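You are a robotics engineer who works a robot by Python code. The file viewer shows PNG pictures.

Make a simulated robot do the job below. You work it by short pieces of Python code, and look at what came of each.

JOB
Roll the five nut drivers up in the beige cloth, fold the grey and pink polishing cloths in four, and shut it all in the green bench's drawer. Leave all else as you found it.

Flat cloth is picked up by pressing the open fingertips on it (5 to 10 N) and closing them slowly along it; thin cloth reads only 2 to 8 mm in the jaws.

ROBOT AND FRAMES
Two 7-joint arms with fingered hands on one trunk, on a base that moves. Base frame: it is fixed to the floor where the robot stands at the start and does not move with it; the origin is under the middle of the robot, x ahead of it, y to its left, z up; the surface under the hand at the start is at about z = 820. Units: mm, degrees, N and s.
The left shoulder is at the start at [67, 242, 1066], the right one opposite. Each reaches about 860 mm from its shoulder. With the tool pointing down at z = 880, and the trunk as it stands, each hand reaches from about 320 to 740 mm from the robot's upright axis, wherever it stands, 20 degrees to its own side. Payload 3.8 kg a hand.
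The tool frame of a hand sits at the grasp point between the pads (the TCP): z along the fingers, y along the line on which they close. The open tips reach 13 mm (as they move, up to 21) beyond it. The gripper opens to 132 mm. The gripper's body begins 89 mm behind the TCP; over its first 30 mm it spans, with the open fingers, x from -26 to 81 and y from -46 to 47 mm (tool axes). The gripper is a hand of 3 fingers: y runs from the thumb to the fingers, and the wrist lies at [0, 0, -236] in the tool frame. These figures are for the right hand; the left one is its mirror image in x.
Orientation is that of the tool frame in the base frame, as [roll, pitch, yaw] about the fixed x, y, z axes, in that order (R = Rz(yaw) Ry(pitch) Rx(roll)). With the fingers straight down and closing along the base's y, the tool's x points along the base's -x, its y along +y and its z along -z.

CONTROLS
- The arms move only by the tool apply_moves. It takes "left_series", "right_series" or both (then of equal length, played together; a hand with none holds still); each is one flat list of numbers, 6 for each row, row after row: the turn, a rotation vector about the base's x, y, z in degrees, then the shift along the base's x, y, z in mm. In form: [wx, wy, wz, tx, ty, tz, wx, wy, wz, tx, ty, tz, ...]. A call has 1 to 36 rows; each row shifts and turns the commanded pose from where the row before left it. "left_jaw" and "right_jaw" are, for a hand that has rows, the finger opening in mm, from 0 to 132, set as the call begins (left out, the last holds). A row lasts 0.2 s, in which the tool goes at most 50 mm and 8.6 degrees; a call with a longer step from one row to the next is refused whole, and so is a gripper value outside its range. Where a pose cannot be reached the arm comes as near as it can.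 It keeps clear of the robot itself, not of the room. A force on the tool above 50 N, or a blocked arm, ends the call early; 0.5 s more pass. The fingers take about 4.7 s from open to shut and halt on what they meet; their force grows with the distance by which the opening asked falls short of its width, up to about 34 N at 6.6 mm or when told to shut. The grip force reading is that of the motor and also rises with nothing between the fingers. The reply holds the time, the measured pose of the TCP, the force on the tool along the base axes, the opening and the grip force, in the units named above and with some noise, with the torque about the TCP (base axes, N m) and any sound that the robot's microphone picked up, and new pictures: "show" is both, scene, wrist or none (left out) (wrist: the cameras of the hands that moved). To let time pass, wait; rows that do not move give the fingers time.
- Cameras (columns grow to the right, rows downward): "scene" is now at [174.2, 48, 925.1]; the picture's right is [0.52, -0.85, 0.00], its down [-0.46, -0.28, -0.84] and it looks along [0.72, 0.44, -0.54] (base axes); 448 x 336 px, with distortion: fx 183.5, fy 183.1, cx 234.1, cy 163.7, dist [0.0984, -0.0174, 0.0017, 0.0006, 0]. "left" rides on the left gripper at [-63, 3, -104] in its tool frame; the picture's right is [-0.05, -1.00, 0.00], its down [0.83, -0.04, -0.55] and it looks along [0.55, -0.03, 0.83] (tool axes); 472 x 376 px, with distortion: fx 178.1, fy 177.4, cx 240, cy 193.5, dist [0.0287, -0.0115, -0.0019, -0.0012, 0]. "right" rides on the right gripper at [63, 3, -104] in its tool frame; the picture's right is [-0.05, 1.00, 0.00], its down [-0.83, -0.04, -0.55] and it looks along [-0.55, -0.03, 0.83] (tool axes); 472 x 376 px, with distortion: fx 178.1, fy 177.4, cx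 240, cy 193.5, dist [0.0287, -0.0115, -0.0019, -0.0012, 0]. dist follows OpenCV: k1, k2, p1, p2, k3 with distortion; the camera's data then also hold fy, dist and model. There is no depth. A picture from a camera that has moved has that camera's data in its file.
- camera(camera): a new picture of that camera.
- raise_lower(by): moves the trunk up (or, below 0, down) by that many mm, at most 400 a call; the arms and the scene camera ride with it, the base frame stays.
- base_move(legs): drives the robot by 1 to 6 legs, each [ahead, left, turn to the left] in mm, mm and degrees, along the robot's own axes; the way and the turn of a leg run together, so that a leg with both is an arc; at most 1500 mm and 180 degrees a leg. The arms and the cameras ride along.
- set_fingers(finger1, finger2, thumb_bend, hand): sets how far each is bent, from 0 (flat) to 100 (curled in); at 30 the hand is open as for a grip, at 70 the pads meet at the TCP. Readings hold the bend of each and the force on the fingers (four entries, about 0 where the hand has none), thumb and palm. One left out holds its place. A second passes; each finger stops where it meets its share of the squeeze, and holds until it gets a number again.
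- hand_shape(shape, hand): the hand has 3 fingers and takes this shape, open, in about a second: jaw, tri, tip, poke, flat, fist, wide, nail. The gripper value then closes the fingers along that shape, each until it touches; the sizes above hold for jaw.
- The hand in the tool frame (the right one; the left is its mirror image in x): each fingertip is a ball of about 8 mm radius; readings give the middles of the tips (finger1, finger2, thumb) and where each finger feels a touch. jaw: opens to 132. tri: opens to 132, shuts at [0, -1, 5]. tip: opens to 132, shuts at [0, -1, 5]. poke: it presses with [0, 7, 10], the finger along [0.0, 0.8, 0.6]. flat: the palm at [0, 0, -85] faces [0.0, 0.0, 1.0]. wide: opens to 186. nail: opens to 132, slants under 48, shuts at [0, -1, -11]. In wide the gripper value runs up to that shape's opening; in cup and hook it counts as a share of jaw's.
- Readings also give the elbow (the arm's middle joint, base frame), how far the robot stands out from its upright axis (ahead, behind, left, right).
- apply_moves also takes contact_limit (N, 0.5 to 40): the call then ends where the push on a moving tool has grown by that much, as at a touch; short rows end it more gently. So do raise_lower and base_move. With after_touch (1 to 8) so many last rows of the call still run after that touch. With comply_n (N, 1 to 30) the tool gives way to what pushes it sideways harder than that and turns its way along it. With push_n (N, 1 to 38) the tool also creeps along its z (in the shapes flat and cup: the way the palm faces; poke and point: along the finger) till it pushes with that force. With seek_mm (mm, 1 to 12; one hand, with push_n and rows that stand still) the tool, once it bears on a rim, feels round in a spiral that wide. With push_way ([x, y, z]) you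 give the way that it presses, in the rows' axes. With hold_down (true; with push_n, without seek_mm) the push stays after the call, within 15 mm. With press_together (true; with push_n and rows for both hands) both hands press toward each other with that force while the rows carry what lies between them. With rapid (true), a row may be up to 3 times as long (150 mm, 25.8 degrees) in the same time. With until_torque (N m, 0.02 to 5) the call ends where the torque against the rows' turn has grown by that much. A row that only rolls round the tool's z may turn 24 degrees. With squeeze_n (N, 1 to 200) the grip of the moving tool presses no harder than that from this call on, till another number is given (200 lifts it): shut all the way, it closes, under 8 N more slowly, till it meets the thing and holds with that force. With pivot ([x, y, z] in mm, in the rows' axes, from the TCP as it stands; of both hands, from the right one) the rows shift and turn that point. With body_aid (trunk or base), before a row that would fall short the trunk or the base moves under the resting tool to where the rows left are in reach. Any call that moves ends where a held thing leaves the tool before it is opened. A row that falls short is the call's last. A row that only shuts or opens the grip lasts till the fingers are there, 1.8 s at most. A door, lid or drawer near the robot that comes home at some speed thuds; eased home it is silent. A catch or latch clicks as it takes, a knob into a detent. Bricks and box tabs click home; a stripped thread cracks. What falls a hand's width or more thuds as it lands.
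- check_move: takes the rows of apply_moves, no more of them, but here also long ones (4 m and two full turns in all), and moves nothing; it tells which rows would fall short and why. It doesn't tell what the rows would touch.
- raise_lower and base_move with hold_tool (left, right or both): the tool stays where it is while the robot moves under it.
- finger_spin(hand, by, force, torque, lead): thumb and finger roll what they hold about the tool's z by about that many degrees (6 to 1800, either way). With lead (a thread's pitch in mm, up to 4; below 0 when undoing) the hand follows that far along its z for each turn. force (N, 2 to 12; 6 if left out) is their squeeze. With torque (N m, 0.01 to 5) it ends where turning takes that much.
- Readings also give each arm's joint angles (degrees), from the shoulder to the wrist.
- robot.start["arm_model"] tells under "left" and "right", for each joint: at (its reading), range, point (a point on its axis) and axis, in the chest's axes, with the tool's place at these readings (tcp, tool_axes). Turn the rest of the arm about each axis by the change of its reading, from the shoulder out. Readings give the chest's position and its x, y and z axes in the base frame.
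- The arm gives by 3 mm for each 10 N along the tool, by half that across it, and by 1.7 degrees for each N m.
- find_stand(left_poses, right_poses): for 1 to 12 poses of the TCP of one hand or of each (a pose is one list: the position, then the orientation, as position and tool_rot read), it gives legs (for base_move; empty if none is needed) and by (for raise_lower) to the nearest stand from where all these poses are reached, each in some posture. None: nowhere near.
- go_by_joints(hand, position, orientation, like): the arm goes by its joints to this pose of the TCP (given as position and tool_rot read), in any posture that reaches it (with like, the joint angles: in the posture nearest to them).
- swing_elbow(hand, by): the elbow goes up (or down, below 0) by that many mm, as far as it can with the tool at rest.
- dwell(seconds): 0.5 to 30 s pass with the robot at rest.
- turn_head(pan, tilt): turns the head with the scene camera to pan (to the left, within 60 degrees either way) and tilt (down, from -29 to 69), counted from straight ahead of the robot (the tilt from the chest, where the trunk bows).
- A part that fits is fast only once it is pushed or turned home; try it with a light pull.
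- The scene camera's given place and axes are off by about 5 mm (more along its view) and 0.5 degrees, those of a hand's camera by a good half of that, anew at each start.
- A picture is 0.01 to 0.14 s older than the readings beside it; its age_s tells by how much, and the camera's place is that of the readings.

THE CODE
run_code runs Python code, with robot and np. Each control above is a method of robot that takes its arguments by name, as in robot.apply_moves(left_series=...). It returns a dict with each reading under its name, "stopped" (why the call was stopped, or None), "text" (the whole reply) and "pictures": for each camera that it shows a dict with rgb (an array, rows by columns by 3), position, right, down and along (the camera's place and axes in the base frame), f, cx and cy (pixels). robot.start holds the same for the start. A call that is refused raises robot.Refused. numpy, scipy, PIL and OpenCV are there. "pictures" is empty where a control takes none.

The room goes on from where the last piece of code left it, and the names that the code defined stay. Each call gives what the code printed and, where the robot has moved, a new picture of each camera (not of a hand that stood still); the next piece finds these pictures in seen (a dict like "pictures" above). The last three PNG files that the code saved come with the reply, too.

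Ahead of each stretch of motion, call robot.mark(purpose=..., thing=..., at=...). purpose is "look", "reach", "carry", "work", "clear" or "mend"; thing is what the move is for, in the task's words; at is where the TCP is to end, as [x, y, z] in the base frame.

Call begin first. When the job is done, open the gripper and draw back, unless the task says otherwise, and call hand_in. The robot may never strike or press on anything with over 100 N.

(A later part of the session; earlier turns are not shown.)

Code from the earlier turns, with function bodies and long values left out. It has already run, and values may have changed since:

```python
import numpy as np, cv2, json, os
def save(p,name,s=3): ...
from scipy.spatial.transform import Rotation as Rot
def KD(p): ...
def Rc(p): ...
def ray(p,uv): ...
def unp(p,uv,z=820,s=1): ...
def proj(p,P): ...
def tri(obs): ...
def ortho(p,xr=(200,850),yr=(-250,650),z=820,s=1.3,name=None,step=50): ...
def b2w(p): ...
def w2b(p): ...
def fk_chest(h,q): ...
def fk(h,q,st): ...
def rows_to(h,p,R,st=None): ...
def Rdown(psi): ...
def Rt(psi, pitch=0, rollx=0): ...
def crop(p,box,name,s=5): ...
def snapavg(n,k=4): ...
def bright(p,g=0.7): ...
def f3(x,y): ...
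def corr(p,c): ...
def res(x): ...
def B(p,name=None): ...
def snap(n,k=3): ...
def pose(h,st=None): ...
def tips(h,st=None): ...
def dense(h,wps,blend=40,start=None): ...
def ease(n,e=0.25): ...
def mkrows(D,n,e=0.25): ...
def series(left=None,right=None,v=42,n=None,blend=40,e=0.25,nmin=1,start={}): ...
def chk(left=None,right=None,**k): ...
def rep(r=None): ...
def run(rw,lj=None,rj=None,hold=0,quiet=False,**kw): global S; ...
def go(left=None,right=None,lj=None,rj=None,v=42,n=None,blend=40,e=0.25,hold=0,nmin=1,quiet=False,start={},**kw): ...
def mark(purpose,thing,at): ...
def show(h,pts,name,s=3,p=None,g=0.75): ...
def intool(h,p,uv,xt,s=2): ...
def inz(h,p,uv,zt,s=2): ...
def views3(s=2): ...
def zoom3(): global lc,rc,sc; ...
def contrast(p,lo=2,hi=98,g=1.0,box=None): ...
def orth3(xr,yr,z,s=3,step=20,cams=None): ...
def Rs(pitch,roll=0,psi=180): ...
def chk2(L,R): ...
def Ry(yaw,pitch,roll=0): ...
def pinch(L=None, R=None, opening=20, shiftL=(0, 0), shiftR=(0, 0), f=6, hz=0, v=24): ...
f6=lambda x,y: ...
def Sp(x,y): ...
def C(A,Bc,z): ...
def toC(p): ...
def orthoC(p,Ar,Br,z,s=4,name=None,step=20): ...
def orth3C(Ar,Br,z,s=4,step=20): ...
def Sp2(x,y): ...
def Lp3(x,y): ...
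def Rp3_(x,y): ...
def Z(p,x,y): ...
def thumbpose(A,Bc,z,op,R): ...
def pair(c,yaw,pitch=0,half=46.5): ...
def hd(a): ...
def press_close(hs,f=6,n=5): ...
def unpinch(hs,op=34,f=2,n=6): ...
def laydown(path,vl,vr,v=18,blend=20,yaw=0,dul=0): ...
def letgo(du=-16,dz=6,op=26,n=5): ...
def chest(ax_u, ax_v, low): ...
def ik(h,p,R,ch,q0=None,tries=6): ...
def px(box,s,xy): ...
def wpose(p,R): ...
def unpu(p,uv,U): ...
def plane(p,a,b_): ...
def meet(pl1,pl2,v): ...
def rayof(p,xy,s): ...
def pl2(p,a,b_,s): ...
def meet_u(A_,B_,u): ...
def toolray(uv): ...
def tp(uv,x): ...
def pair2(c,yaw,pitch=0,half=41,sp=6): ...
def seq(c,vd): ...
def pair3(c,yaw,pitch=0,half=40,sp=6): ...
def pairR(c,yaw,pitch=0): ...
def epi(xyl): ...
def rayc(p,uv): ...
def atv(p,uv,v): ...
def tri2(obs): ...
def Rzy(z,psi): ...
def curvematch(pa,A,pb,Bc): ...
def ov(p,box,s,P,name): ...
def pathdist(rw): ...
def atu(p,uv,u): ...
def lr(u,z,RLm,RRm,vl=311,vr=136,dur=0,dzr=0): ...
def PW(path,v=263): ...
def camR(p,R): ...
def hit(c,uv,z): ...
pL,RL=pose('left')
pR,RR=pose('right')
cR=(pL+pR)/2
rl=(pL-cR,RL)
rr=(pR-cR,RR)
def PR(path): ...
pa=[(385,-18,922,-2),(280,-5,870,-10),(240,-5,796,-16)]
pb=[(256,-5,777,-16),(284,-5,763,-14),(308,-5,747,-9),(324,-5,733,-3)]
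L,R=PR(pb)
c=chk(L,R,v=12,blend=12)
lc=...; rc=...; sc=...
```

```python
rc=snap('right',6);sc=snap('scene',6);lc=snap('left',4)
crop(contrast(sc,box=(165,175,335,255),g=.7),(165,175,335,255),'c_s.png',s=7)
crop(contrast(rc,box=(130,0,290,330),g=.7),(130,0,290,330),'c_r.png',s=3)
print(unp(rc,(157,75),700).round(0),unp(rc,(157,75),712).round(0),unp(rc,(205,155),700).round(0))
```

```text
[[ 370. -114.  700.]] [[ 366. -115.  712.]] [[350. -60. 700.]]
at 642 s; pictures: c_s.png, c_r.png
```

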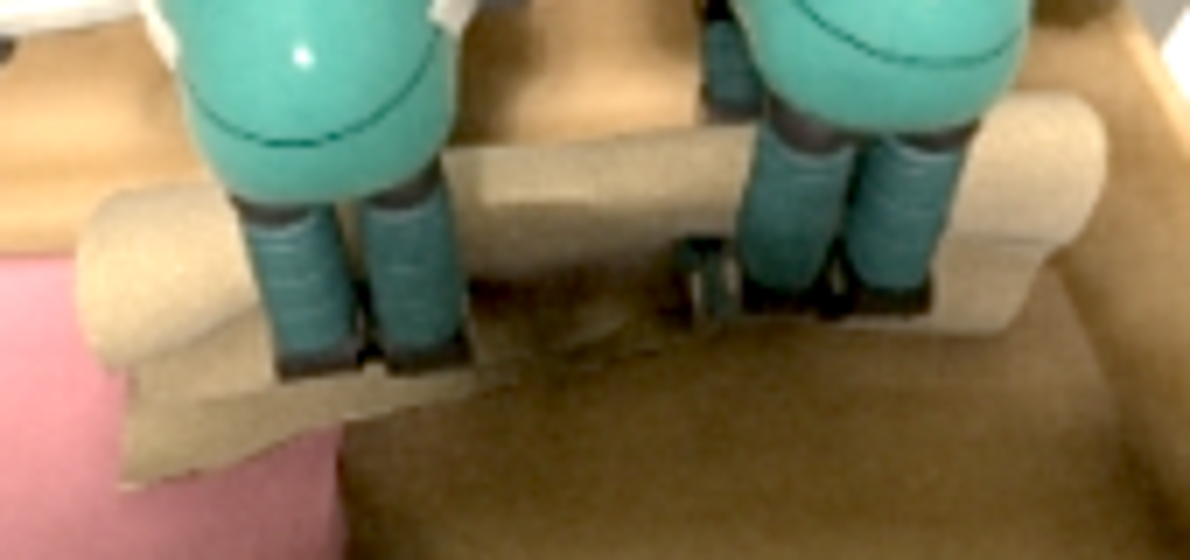

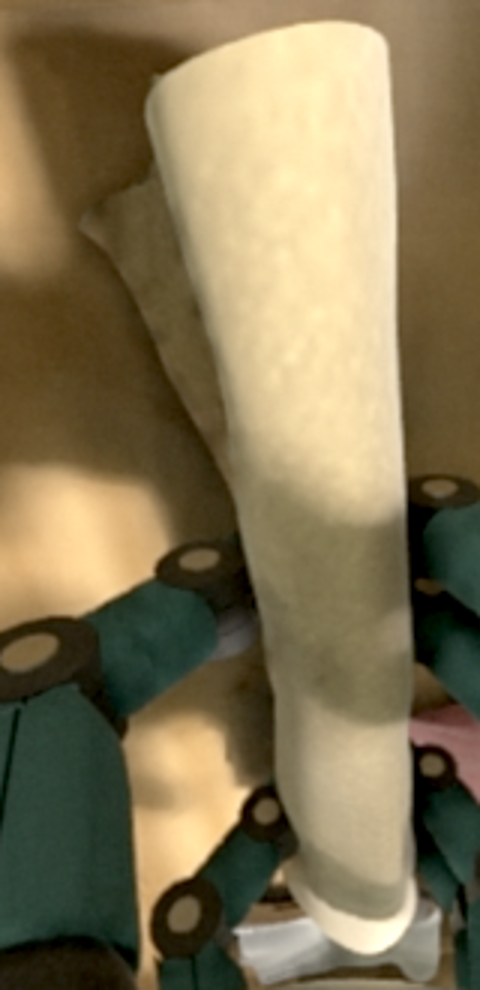

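```python
L,R=PR([(327,-5,726,-3)])
go(left=L,right=R,n=3,contact_limit=5)
mark('clear','beige cloth roll with the nut drivers',[315,-5,850])
z=(pose('left')[0][2]+pose('right')[0][2])/2
L,R=PR([(333,-5,z,2)])
go(left=L,right=R,lj=78,rj=78,n=8,e=0.05,hold=5,contact_limit=10)
rc=snap('right',4);sc=snap('scene',4);lc=snap('left',4)
save(contrast(lc,g=.8),'v_l.png',2); save(contrast(rc,g=.8),'v_r.png',2); crop(contrast(sc,box=(160,165,340,265),g=.7),(160,165,340,265),'c_s.png',s=6)
```

```text
t 643.3 stopped: None {}
  left [327.5  40.9 725.6] z [-0.06 -0.08 -1.  ] y [-1.   -0.    0.06] F [ 0.8 -0.5 -0.6] open 8.8 grip 10.4 ff [0.0, 0.2, 0.1, 0.1, 0.1, 0.0] tipz [721.4 721.7 721.4] q [82, 26, -102, 94, -101, 56, 88]
  right [326.6 -51.2 726.7] z [-0.07  0.07 -1.  ] y [-1.    0.    0.07] F [-1.4  1.   2. ] open 9.2 grip 9.5 ff [0.1, 0.3, 0.0, 0.0, 0.0, 0.0] tipz [722.9 723.4 724. ] q [82, 39, -106, 102, 78, -52, -96]
t 647.0 stopped: None {}
  left [333.2  42.2 724.6] z [ 0.02 -0.07 -1.  ] y [-1.   -0.   -0.02] F [-0.1  0.2  0.2] open 77.7 grip 0.0 ff [0.1, 0.1, 0.0, 0.0, 0.1, 0.0] tipz [717.9 719.1 721.3] q [83, 27, -103, 96, -108, 55, 94]
  right [332.2 -51.8 726.3] z [ 0.01  0.06 -1.  ] y [-1.   -0.01 -0.01] F [-0.4  1.  -0.1] open 77.7 grip 0.0 ff [0.0, 0.0, 0.0, 0.1, 0.1, 0.1] tipz [718.6 721.8 722.7] q [82, 39, -107, 105, 70, -52, -90]
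at 647 s; pictures: scene, right, left, v_l.png, v_r.png, c_s.png
```

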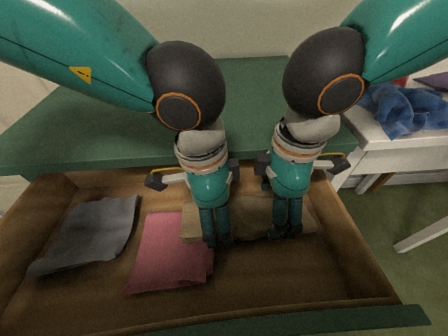

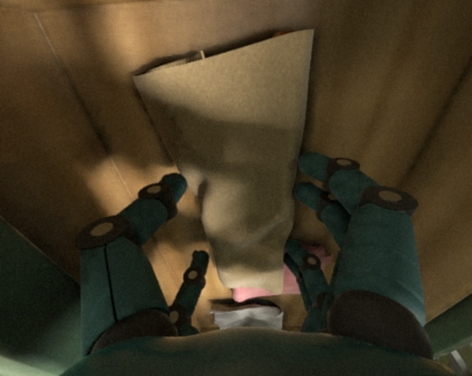

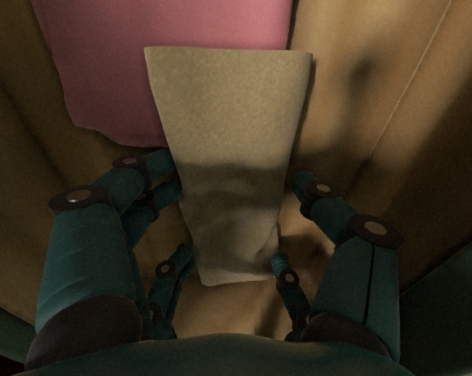

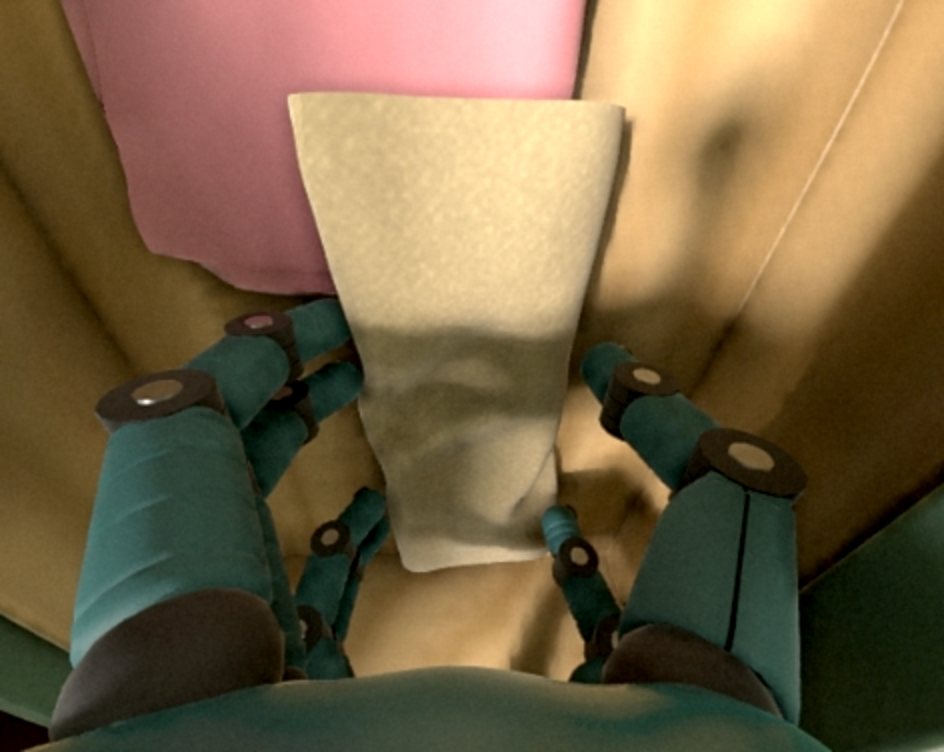

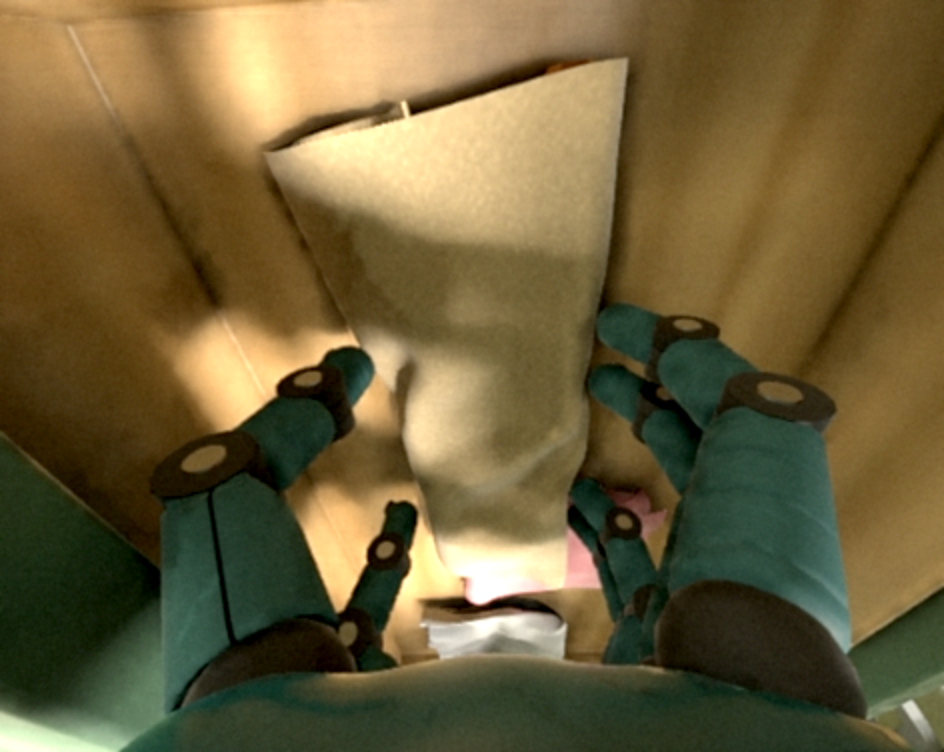

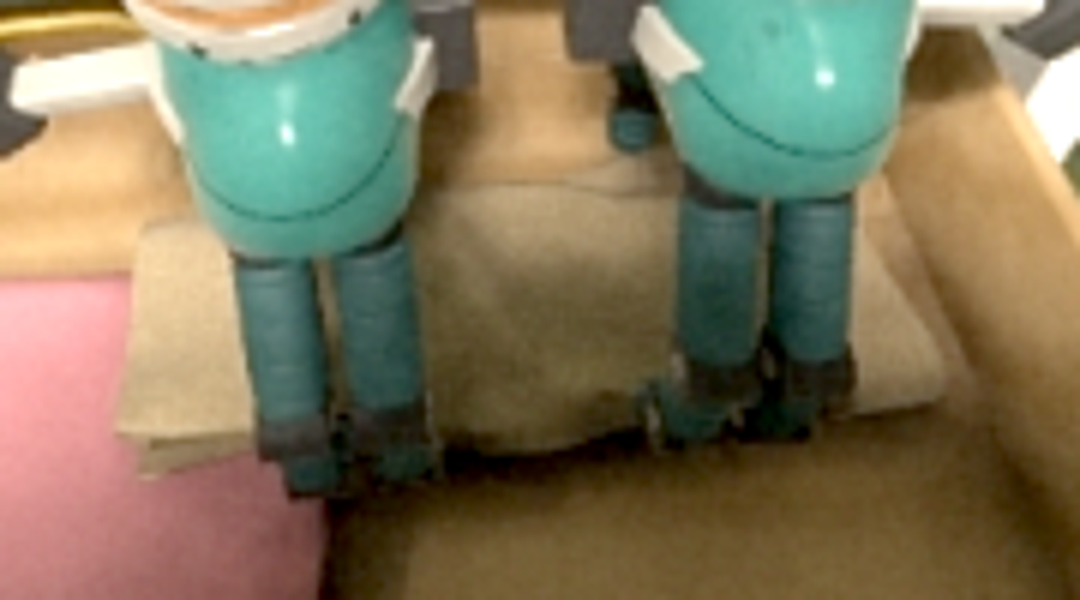

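```python
rc=snap('right',8)
crop(contrast(rc,box=(120,15,330,100),g=.7),(120,15,330,100),'c_r.png',s=6)
ortho(contrast(rc,g=.7),(260,420),(-150,20),z=703,s=5,name='o_r.png',step=20)
print(rc['position'])
```

```text
[ 330.   -121.35  827.76]
at 647 s; pictures: c_r.png, o_r.png
```

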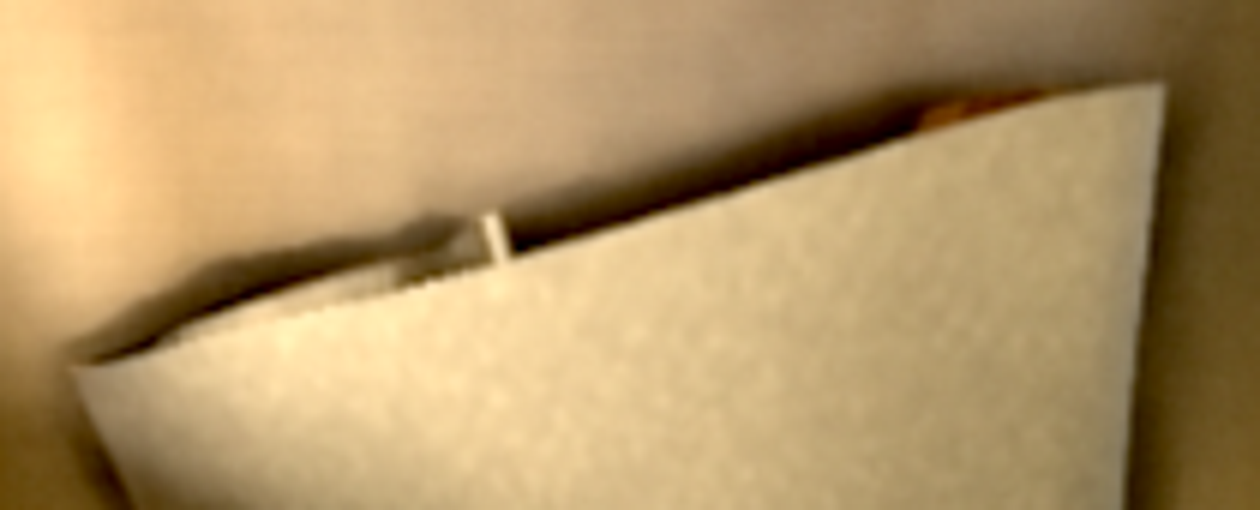

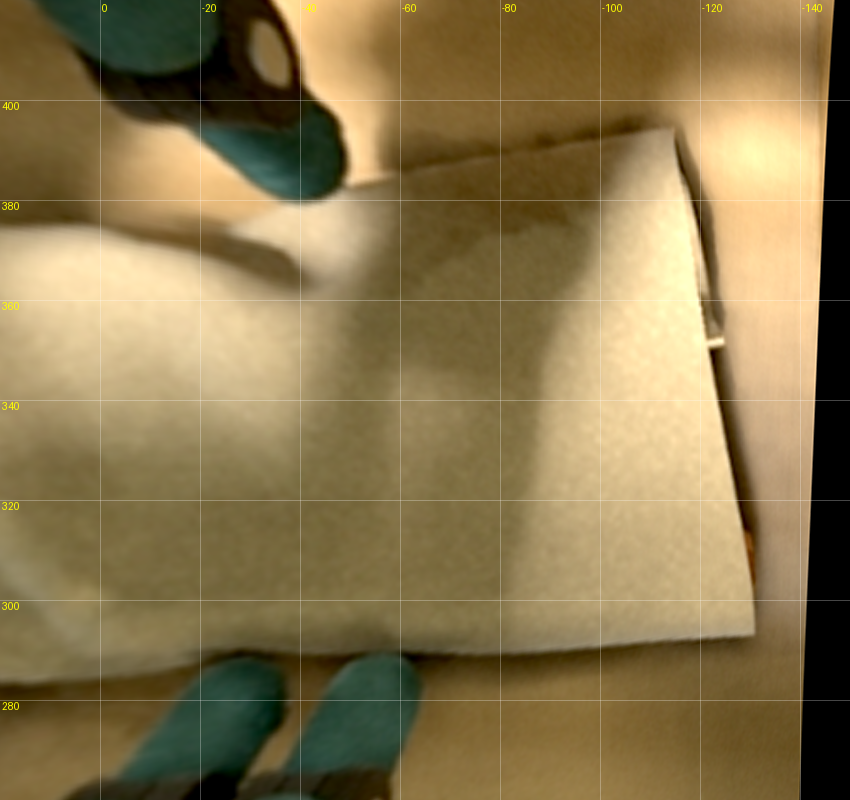

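```python
L,R=PR([(329,-5,740,2),(316,-5,765,1),(305,-5,800,0)])
L.append((np.array([300,95,862]),Ry(0,5,-10)));R.append((np.array([300,-110,862]),Ry(0,5,14)))
c=chk(L,R,v=16,blend=15);print(c[:300]);assert c.startswith('every')
go(left=L,right=R,lj=60,rj=60,v=16,blend=15)
rc=snap('right',5);sc=snap('scene',5);lc=snap('left',5)
save(contrast(lc,g=.8),'v_l.png',2); save(contrast(rc,g=.8),'v_r.png',2); ortho(contrast(sc,g=.7),(170,460),(-170,370),z=705,s=2,name='o_s.png',step=20)
```

```text
every row is in reach
t 650.1 stopped: None {}
  left [298.8  95.2 862.3] z [ 0.09 -0.17 -0.98] y [-1.   -0.   -0.09] F [ 0.1 -0.7  0.3] open 59.8 grip 0.1 ff [0.0, 0.0, 0.1, 0.0, 0.0, 0.0] tipz [852.5 856.1 862.2] q [92, 49, -98, 128, -110, 58, 103]
  right [ 300.  -109.7  861.4] z [ 0.08  0.24 -0.97] y [-1.    0.   -0.08] F [-0.3  0.6 -0.3] open 59.9 grip 0.0 ff [0.1, 0.1, 0.1, 0.0, 0.1, 0.0] tipz [850.7 855.7 861.3] q [89, 68, -103, 133, 71, -48, -92]
at 650 s; pictures: scene, right, left, v_l.png, v_r.png, o_s.png
```

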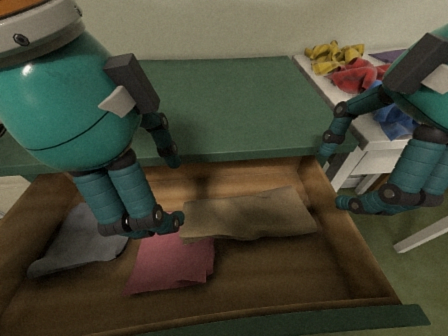

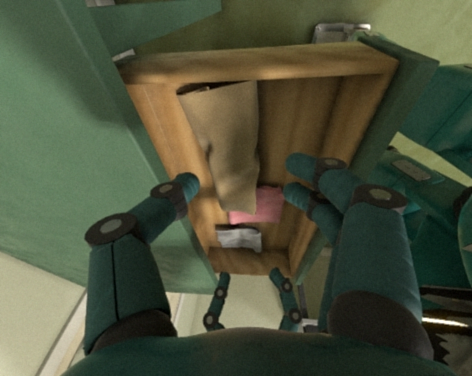

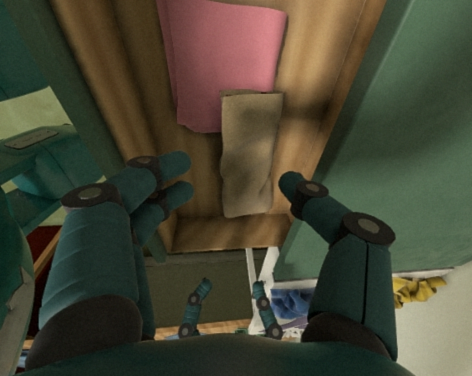

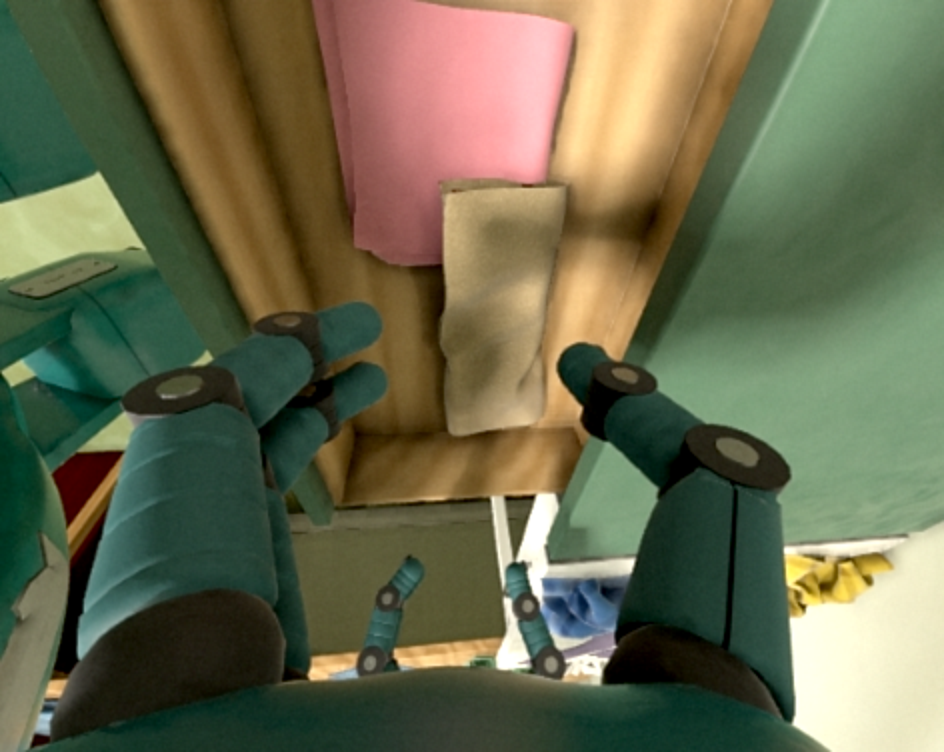

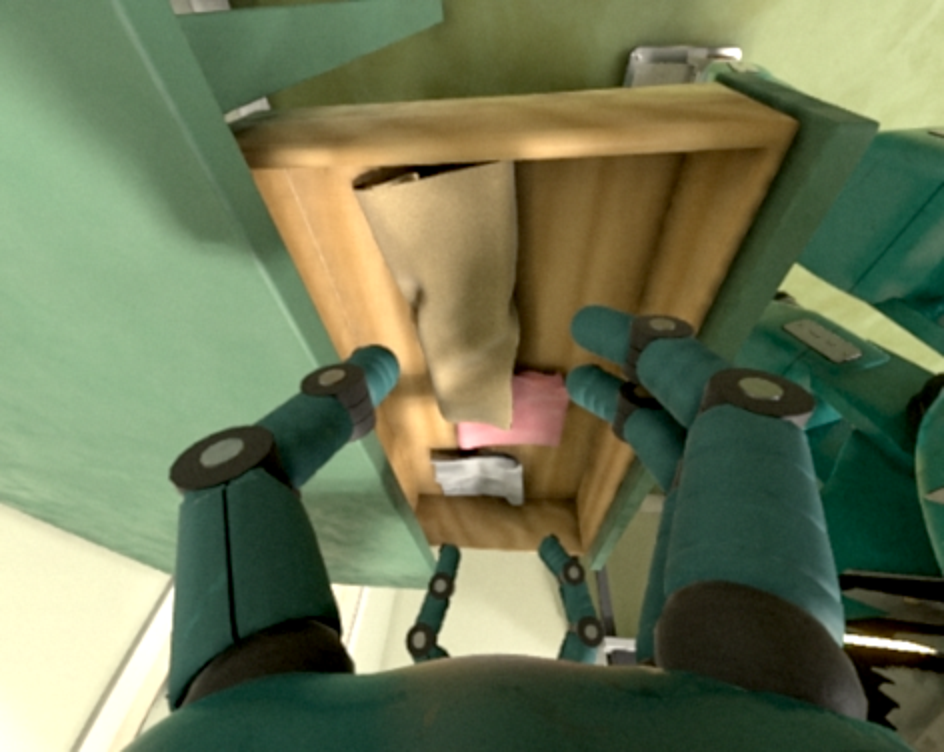

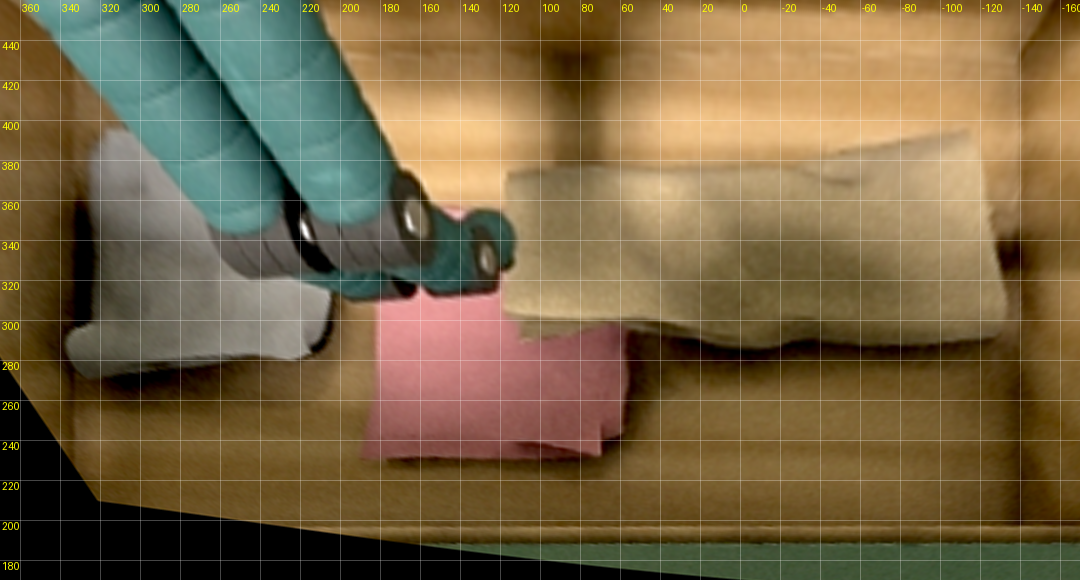

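```python
crop(contrast(lc,box=(205,80,300,225),g=.7),(205,80,300,225),'c_l.png',s=6)
crop(contrast(rc,box=(165,70,300,260),g=.7),(165,70,300,260),'c_r.png',s=5)
for back,lat in ((150,0),(200,0),(200,-40),(240,0)):
    d=np.array([back,-lat,0])
    for v,p0 in ((104,70),(104,55),(150,70),(150,55)):
        pL=pose('left')[0]
        W=[(np.array([100,v,790])+d,Ry(0,p0-15,0)),(np.array([110,v,740])+d,Ry(0,p0,0)),(np.array([146,v,738])+d,Ry(0,p0,0)),(np.array([280,v,738])+d,Ry(0,(p0+70)/2,0)),(np.array([411,v,738])+d,Ry(0,70,0))]
        print(back,lat,v,p0,chk(W,None,v=42)[:150])
```

```text
150 0 104 70 left hand would fall short: row 7, 8, 9, 10, 11 (row 7: the arm would meet the robot's body; short by 11.0 mm and 6.0 degrees; another posture of the 
150 0 104 55 left hand would fall short: row 6, 7, 8, 9 (row 6: the arm would meet the robot's body; short by 4.0 mm and 2.0 degrees; another posture of the arm re
150 0 150 70 left hand would fall short: row 7, 8, 9 (row 7: the arm would meet the robot's body; short by 4.0 mm and 2.0 degrees; another posture of the arm reach
150 0 150 55 left hand would fall short: row 7, 13, 15, 18 (row 7: the arm would meet the robot's body; short by 5.0 mm and 2.0 degrees; another posture of the arm
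200 0 104 70 every row is in reach
200 0 104 55 every row is in reach
200 0 150 70 left hand would fall short: row 11, 13, 16 (row 11: joint 3, 5, 7 at its end (1 is at the shoulder); short by 18.0 mm and 5.0 degrees; another posture
200 0 150 55 left hand would fall short: row 12, 14, 17 (row 12: joint 3, 5 at its end (1 is at the shoulder); short by 31.0 mm and 2.0 degrees; another posture of
200 -40 104 70 left hand would fall short: row 11, 13, 16 (row 11: joint 3, 5, 7 at its end (1 is at the shoulder); short by 12.0 mm and 4.0 degrees; another posture
200 -40 104 55 left hand would fall short: row 13, 15 (row 13: joint 3, 5 at its end (1 is at the shoulder); short by 41.0 mm and 3.0 degrees; another posture of the
200 -40 150 70 left hand would fall short: row 9, 10, 11, 13 (row 9: joint 3, 5, 7 at its end (1 is at the shoulder); short by 8.0 mm and 4.0 degrees; another postur
200 -40 150 55 left hand would fall short: row 8, 9, 11, 14 (row 8: joint 3, 5, 7 at its end (1 is at the shoulder); short by 13.0 mm and 4.0 degrees; another postur
240 0 104 70 every row is in reach
240 0 104 55 every row is in reach
240 0 150 70 left hand would fall short: row 11, 13 (row 11: joint 3, 5, 7 at its end (1 is at the shoulder); short by 21.0 mm and 6.0 degrees; another posture of 
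240 0 150 55 left hand would fall short: row 11, 13, 16 (row 11: joint 3, 5 at its end (1 is at the shoulder); short by 10.0 mm and 1.0 degrees; another posture of
at 650 s; pictures: scene, c_l.png, c_r.png
```

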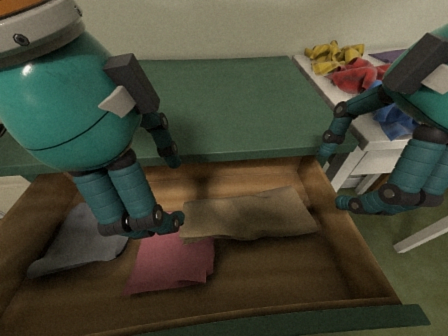

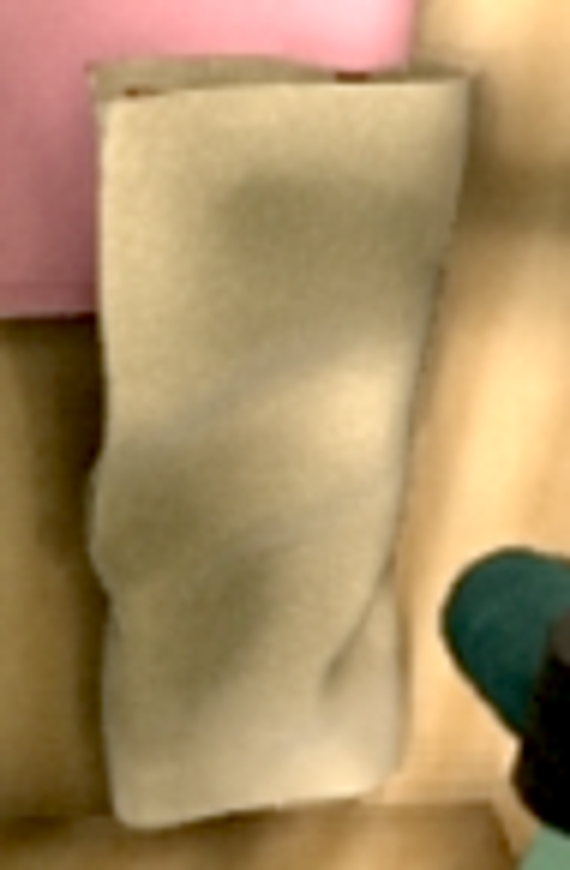

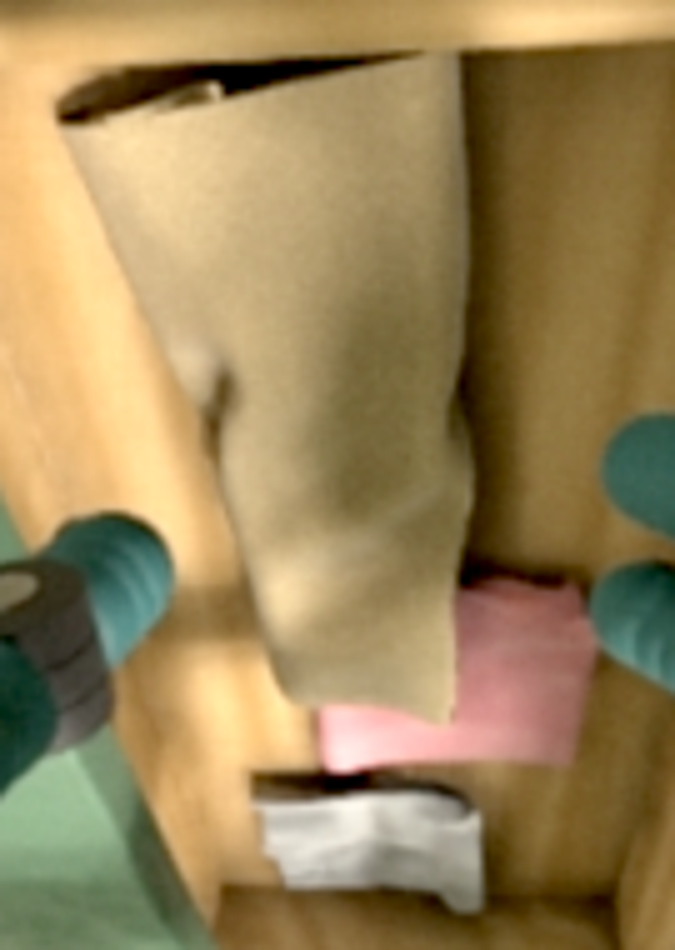

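```python
mark('reach',"green bench's drawer handle",[146,104,738])
p0=pose('left')[0]
S=robot.base_move(legs=[[-215,0,0]])
rep(); print(pose('left')[0]-p0, w2b(S['chest position']))
rc=snap('right',3);sc=snap('scene',4);lc=snap('left',3)
save(contrast(sc,g=.8),'v_s.png',2);save(contrast(lc,g=.8),'v_l.png',2)
for p0_,p1_ in ((70,70),(60,70),(55,70),(50,65)):
    W=[(np.array([92,104,795]),Ry(0,p0_-18,0)),(np.array([108,104,741]),Ry(0,p0_,0)),(np.array([146,104,738]),Ry(0,p0_,0)),(np.array([280,104,738]),Ry(0,(p0_+p1_)/2,0)),(np.array([411,104,738]),Ry(0,p1_,0))]
    print(p0_,chk(W,None,v=42)[:250])
```

```text
t 651.6 stopped: None {}
  left [ 75.1  94.8 863.6] z [ 0.09 -0.17 -0.98] y [-1.   -0.   -0.09] F [-0.4 -0.4  0.7] open 59.8 grip 0.1 ff [0.0, 0.1, 0.0, 0.1, 0.0, 0.0] tipz [853.7 857.2 863.7] q [92, 49, -98, 128, -110, 58, 103]
  right [  76.  -109.8  862.7] z [ 0.09  0.24 -0.97] y [-1.    0.   -0.09] F [-0.7  0.6 -0.1] open 59.9 grip 0.0 ff [0.0, 0.0, 0.0, 0.1, 0.0, 0.0] tipz [851.8 856.8 862.8] q [89, 68, -103, 133, 71, -49, -92]
[-223.65   -0.37    1.3 ] [-266.73   36.87 1184.2 ]
70 every row is in reach
60 every row is in reach
55 every row is in reach
50 every row is in reach
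at 652 s; pictures: scene, right, left, v_s.png, v_l.png
```

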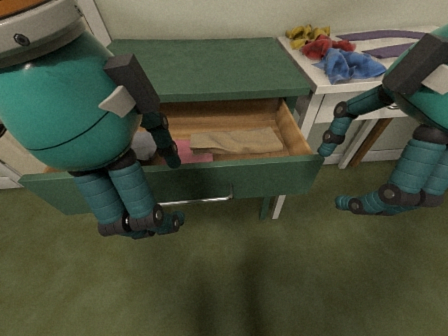

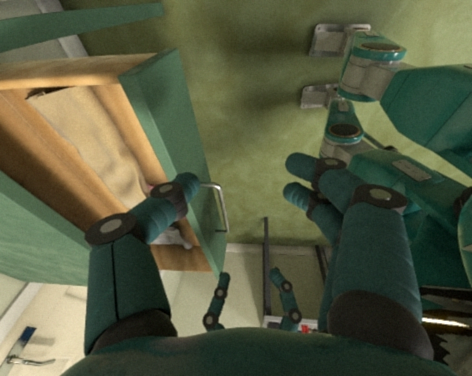

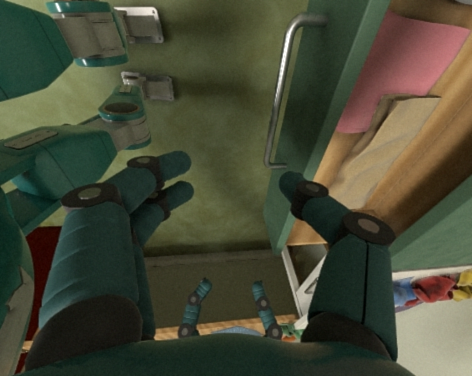

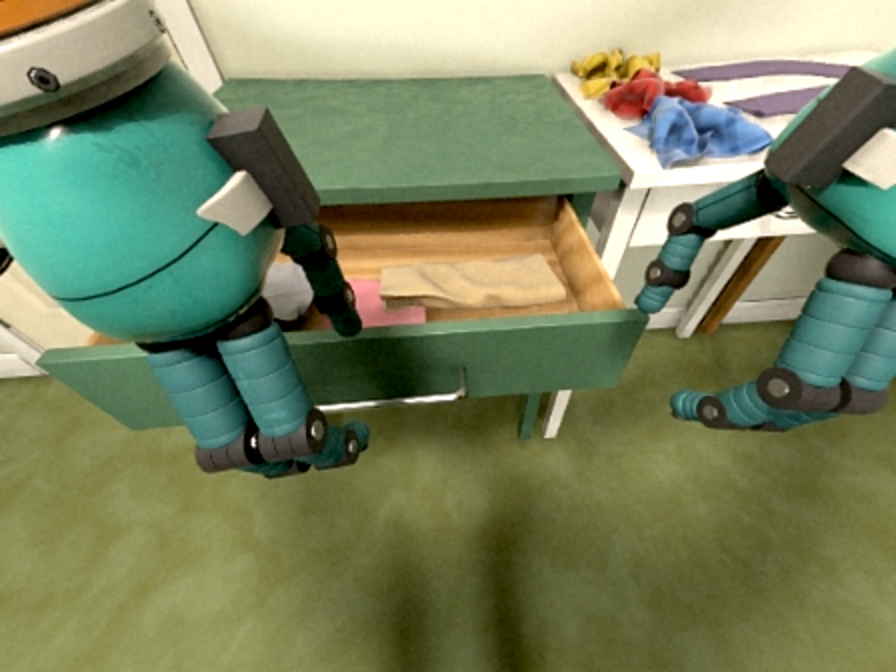

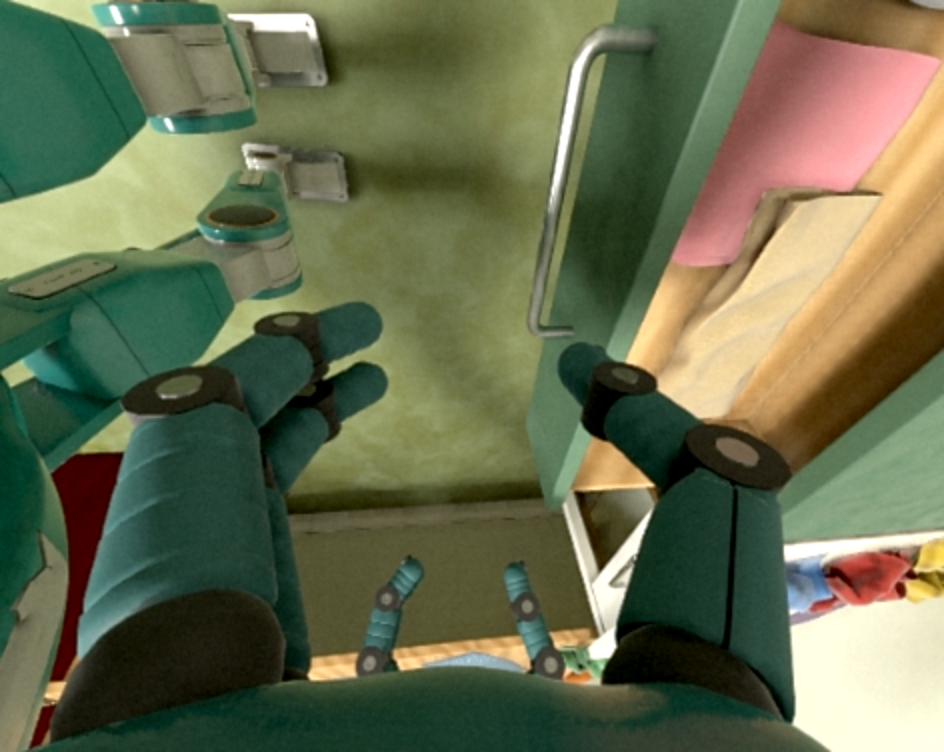

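```python
print('right corner',tri2([(sc,np.array([230.5,198])),(lc,np.array([267.5,164.5])),(rc,np.array([217,186.]))]))
print('left corner',tri2([(lc,np.array([294,21.])),(rc,np.array([224,229.]))]))
ortho(contrast(lc,g=.8),(100,200),(0,210),z=738.5,s=5,name='o_l.png',step=20)
```

```text
right corner (array([134.9,  23. , 732.1]), [2.0, 1.3, 1.5])
left corner (array([138.6, 178.8, 726.3]), [4.0, 4.0])
at 652 s; pictures: o_l.png
```

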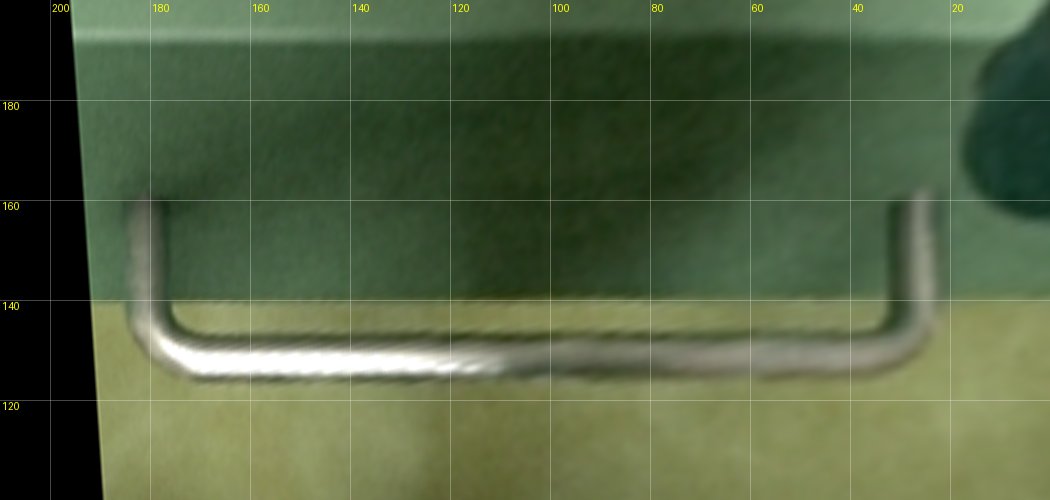

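```python
Wa=[(np.array([88,104,795]),Ry(0,50,0)),(np.array([104,104,745]),Ry(0,70,0))]
Wp=[(np.array([140,104,733]),Ry(0,72,0)),(np.array([280,104,733]),Ry(0,79,0)),(np.array([416,104,734]),Ry(0,85,0))]
print(chk(Wa+Wp,None,v=42)[:250])
c=chk(Wa,None,v=30);print(c[:200]);assert c.startswith('every')
go(left=Wa,lj=28,v=30)
lc=snap('left',3);sc=snap('scene',3);rc=snap('right',3)
save(contrast(lc,g=.8),'v_l.png',2);save(contrast(rc,g=.8),'v_r.png',2)
```

```text
left hand would fall short: row 14, 15, 16, 18, 20 (row 14: joint 3, 5 at its end (1 is at the shoulder); short by 41.0 mm and 2.0 degrees; another posture of the arm reaches the last pose; with body_aid the robot looks for a place from which the row
every row is in reach
t 654.8 stopped: None {}
  left [108.9 103.9 746.6] z [ 0.94 -0.   -0.34] y [-0.34 -0.   -0.94] F [ 0.1 -0.   0.2] open 27.4 grip 0.1 ff [0.0, 0.1, 0.0, 0.1, 0.0, 0.0] tipz [724.1 724.6 766.3] q [82, -2, -144, 106, -164, 111, 167]
  right [  79.1 -110.   861.5] z [ 0.08  0.24 -0.97] y [-1.    0.   -0.08] F [-0.6  0.8 -0.3] open 59.9 grip 0.1 ff [0.1, 0.0, 0.0, 0.0, 0.0, 0.0] tipz [850.8 855.7 861.4] q [89, 68, -103, 133, 71, -49, -92]
at 655 s; pictures: scene, right, left, v_l.png, v_r.png
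```

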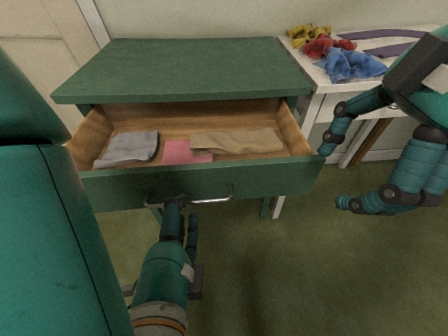

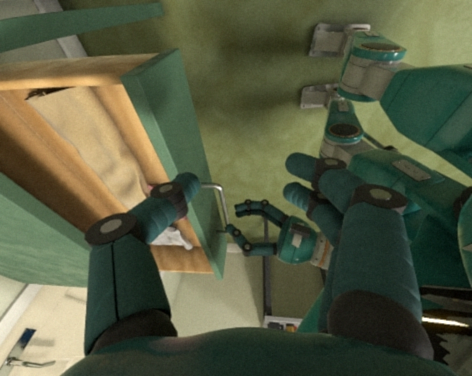

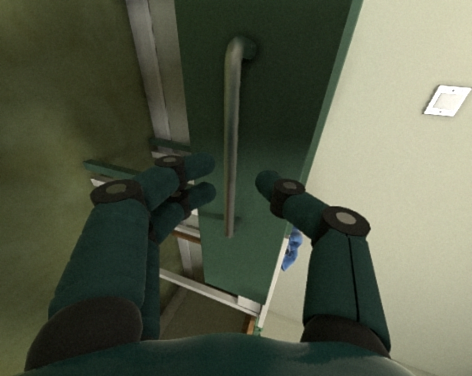

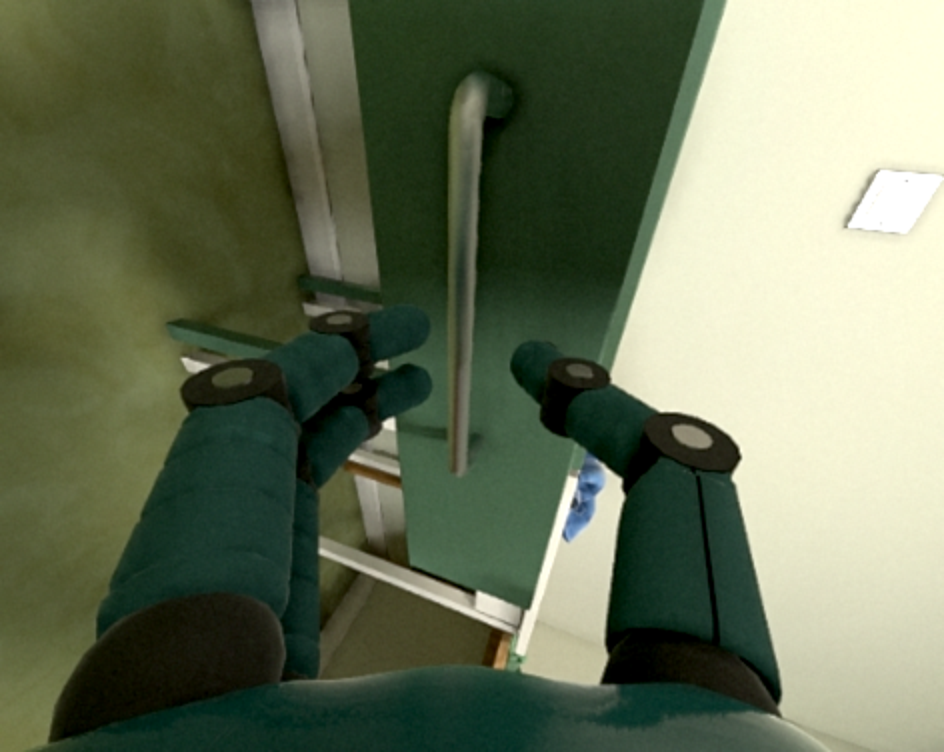

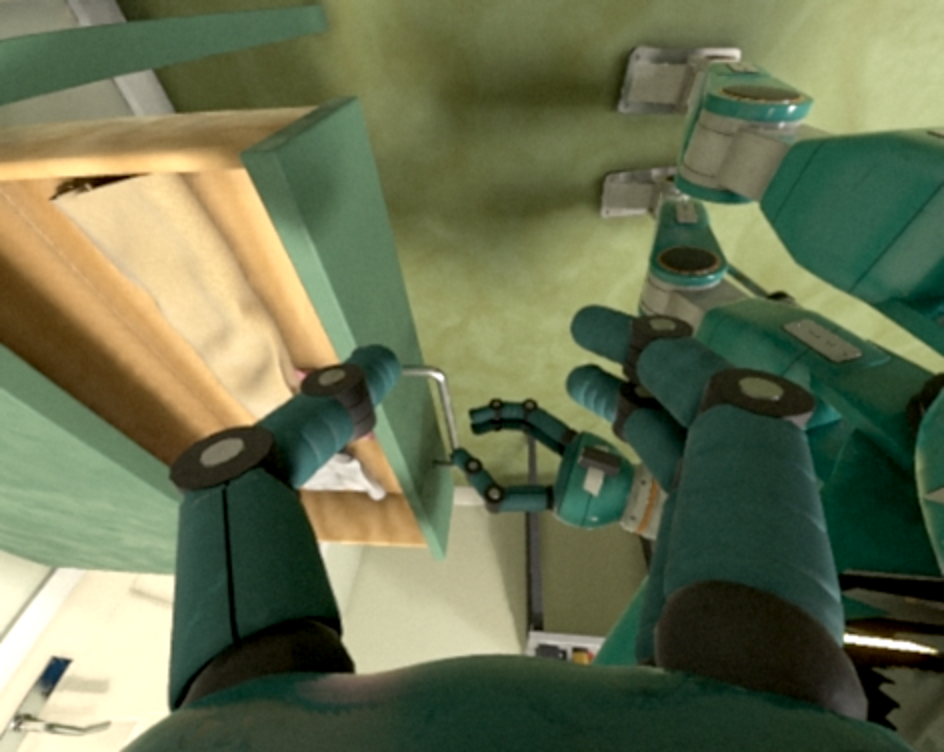

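```python
for uv in ((232.5,70),(231,140),(229.5,200)): print(atu(lc,np.array(uv),131),atu(lc,np.array(uv),135))
for pe in (66,70,73,76,80):
  for pm in (66,70):
    Wp=[(np.array([142,104,734]),Ry(0,70,0)),(np.array([280,104,734]),Ry(0,pm,0)),(np.array([416,104,734]),Ry(0,pe,0))]
    print(pm,pe,chk(Wp,None,v=20)[:200])
```

```text
[131. 170. 733.] [135. 170. 731.]
[131. 129. 733.] [135. 128. 731.]
[131.  76. 733.] [135.  72. 731.]
66 66 every row is in reach
70 66 every row is in reach
66 70 every row is in reach
70 70 left hand would fall short: row 13 (row 13: joint 3, 5 at its end (1 is at the shoulder); short by 20.0 mm and 1.0 degrees; another posture of the arm reaches the last pose; with body_aid the robot lo
66 73 left hand would fall short: row 15 (row 15: joint 3, 5 at its end (1 is at the shoulder); short by 19.0 mm and 2.0 degrees; another posture of the arm reaches the last pose; with body_aid the robot lo
70 73 left hand would fall short: row 12 (row 12: joint 3, 5 at its end (1 is at the shoulder); short by 20.0 mm and 1.0 degrees; another posture of the arm reaches the last pose; with body_aid the robot lo
66 76 left hand would fall short: row 14, 18 (row 14: joint 3, 5 at its end (1 is at the shoulder); short by 20.0 mm and 2.0 degrees; another posture of the arm reaches the last pose; with body_aid the robo
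70 76 left hand would fall short: row 11, 15 (row 11: joint 3, 5 at its end (1 is at the shoulder); short by 10.0 mm and 1.0 degrees; another posture of the arm reaches the last pose; with body_aid the robo
66 80 left hand would fall short: row 13, 15, 18 (row 13: joint 3, 5 at its end (1 is at the shoulder); short by 20.0 mm and 2.0 degrees; another posture of the arm reaches the last pose; with body_aid the 
70 80 left hand would fall short: row 11, 13, 16 (row 11: joint 3, 5 at its end (1 is at the shoulder); short by 10.0 mm and 1.0 degrees; another posture of the arm reaches the last pose; with body_aid the
at 655 s; pictures: scene
```

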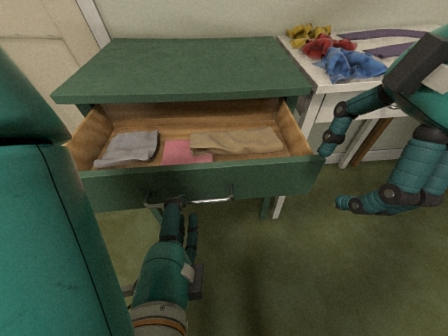

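```python
go(left=[(np.array([130,104,733.5]),Ry(0,68,0))],v=10,quiet=True)
run({'left':np.zeros((5,6))},lj=0,squeeze_n=30)
p,Rm=pose('left')
W=[(np.array([250,104,733.5]),Ry(0,66,0)),(np.array([376,104,733.5]),Ry(0,68,0))]
c=chk(W+[(np.array([410,104,733.5]),Ry(0,68,0))],None,v=22);print(c[:200])
c=chk(W,None,v=22);print(c[:200])
print(tips('left').round(1))
if c.startswith('every') and 4<S['left_opening']<14:
    mark('work',"green bench's drawer (push shut)",[396,104,733])
    go(left=W,v=22,e=0.35)
    lc=snap('left',3);sc=snap('scene',3)
    save(contrast(lc,g=.8),'v_l.png',2);save(contrast(sc,g=.8),'v_s.png',2)
```

```text
t 659.1 stopped: None {}
  left [130.9 104.3 732.7] z [ 0.93  0.   -0.37] y [-0.37  0.   -0.93] F [ 2.8 -0.   0.8] open 5.3 grip 30.0 ff [13.7, 14.2, 0.0, 0.0, 29.3, 0.0] tipz [722.5 722.4 742.9] q [82, -1, -144, 103, -165, 105, 166]
  right [  79.2 -110.   861.4] z [ 0.08  0.24 -0.97] y [-1.    0.   -0.08] F [-0.6  0.7 -0.3] open 59.9 grip 0.0 ff [0.0, 0.0, 0.1, 0.0, 0.1, 0.0] tipz [850.7 855.6 861.3] q [89, 68, -103, 133, 71, -49, -92]
every row is in reach
every row is in reach
[[132.5 115.7 722.5]
 [132.2  92.5 722.4]
 [138.6 103.9 742.9]]
t 660.9 stopped: stopped in row 5 (left hand): the held thing left the tool; the commanded pose is now the measured one {}
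  left [180.7 103.7 732.7] z [ 0.92  0.   -0.4 ] y [-0.4   0.   -0.92] F [-2.5  0.  -0.8] open 0.0 grip 29.9 ff [0.6, 0.6, 0.0, 0.1, 0.0, 0.0] tipz [731.  730.6 730.9] q [87, 1, -145, 99, -164, 94, 165]
  right [  79.3 -110.1  861.8] z [ 0.08  0.24 -0.97] y [-1.    0.   -0.08] F [-0.6  0.8 -0.3] open 59.9 grip 0.0 ff [0.0, 0.0, 0.0, 0.0, 0.0, 0.0] tipz [851.1 856.  861.7] q [89, 68, -103, 133, 71, -49, -92]
at 661 s; pictures: scene, left, v_l.png, v_s.png
```

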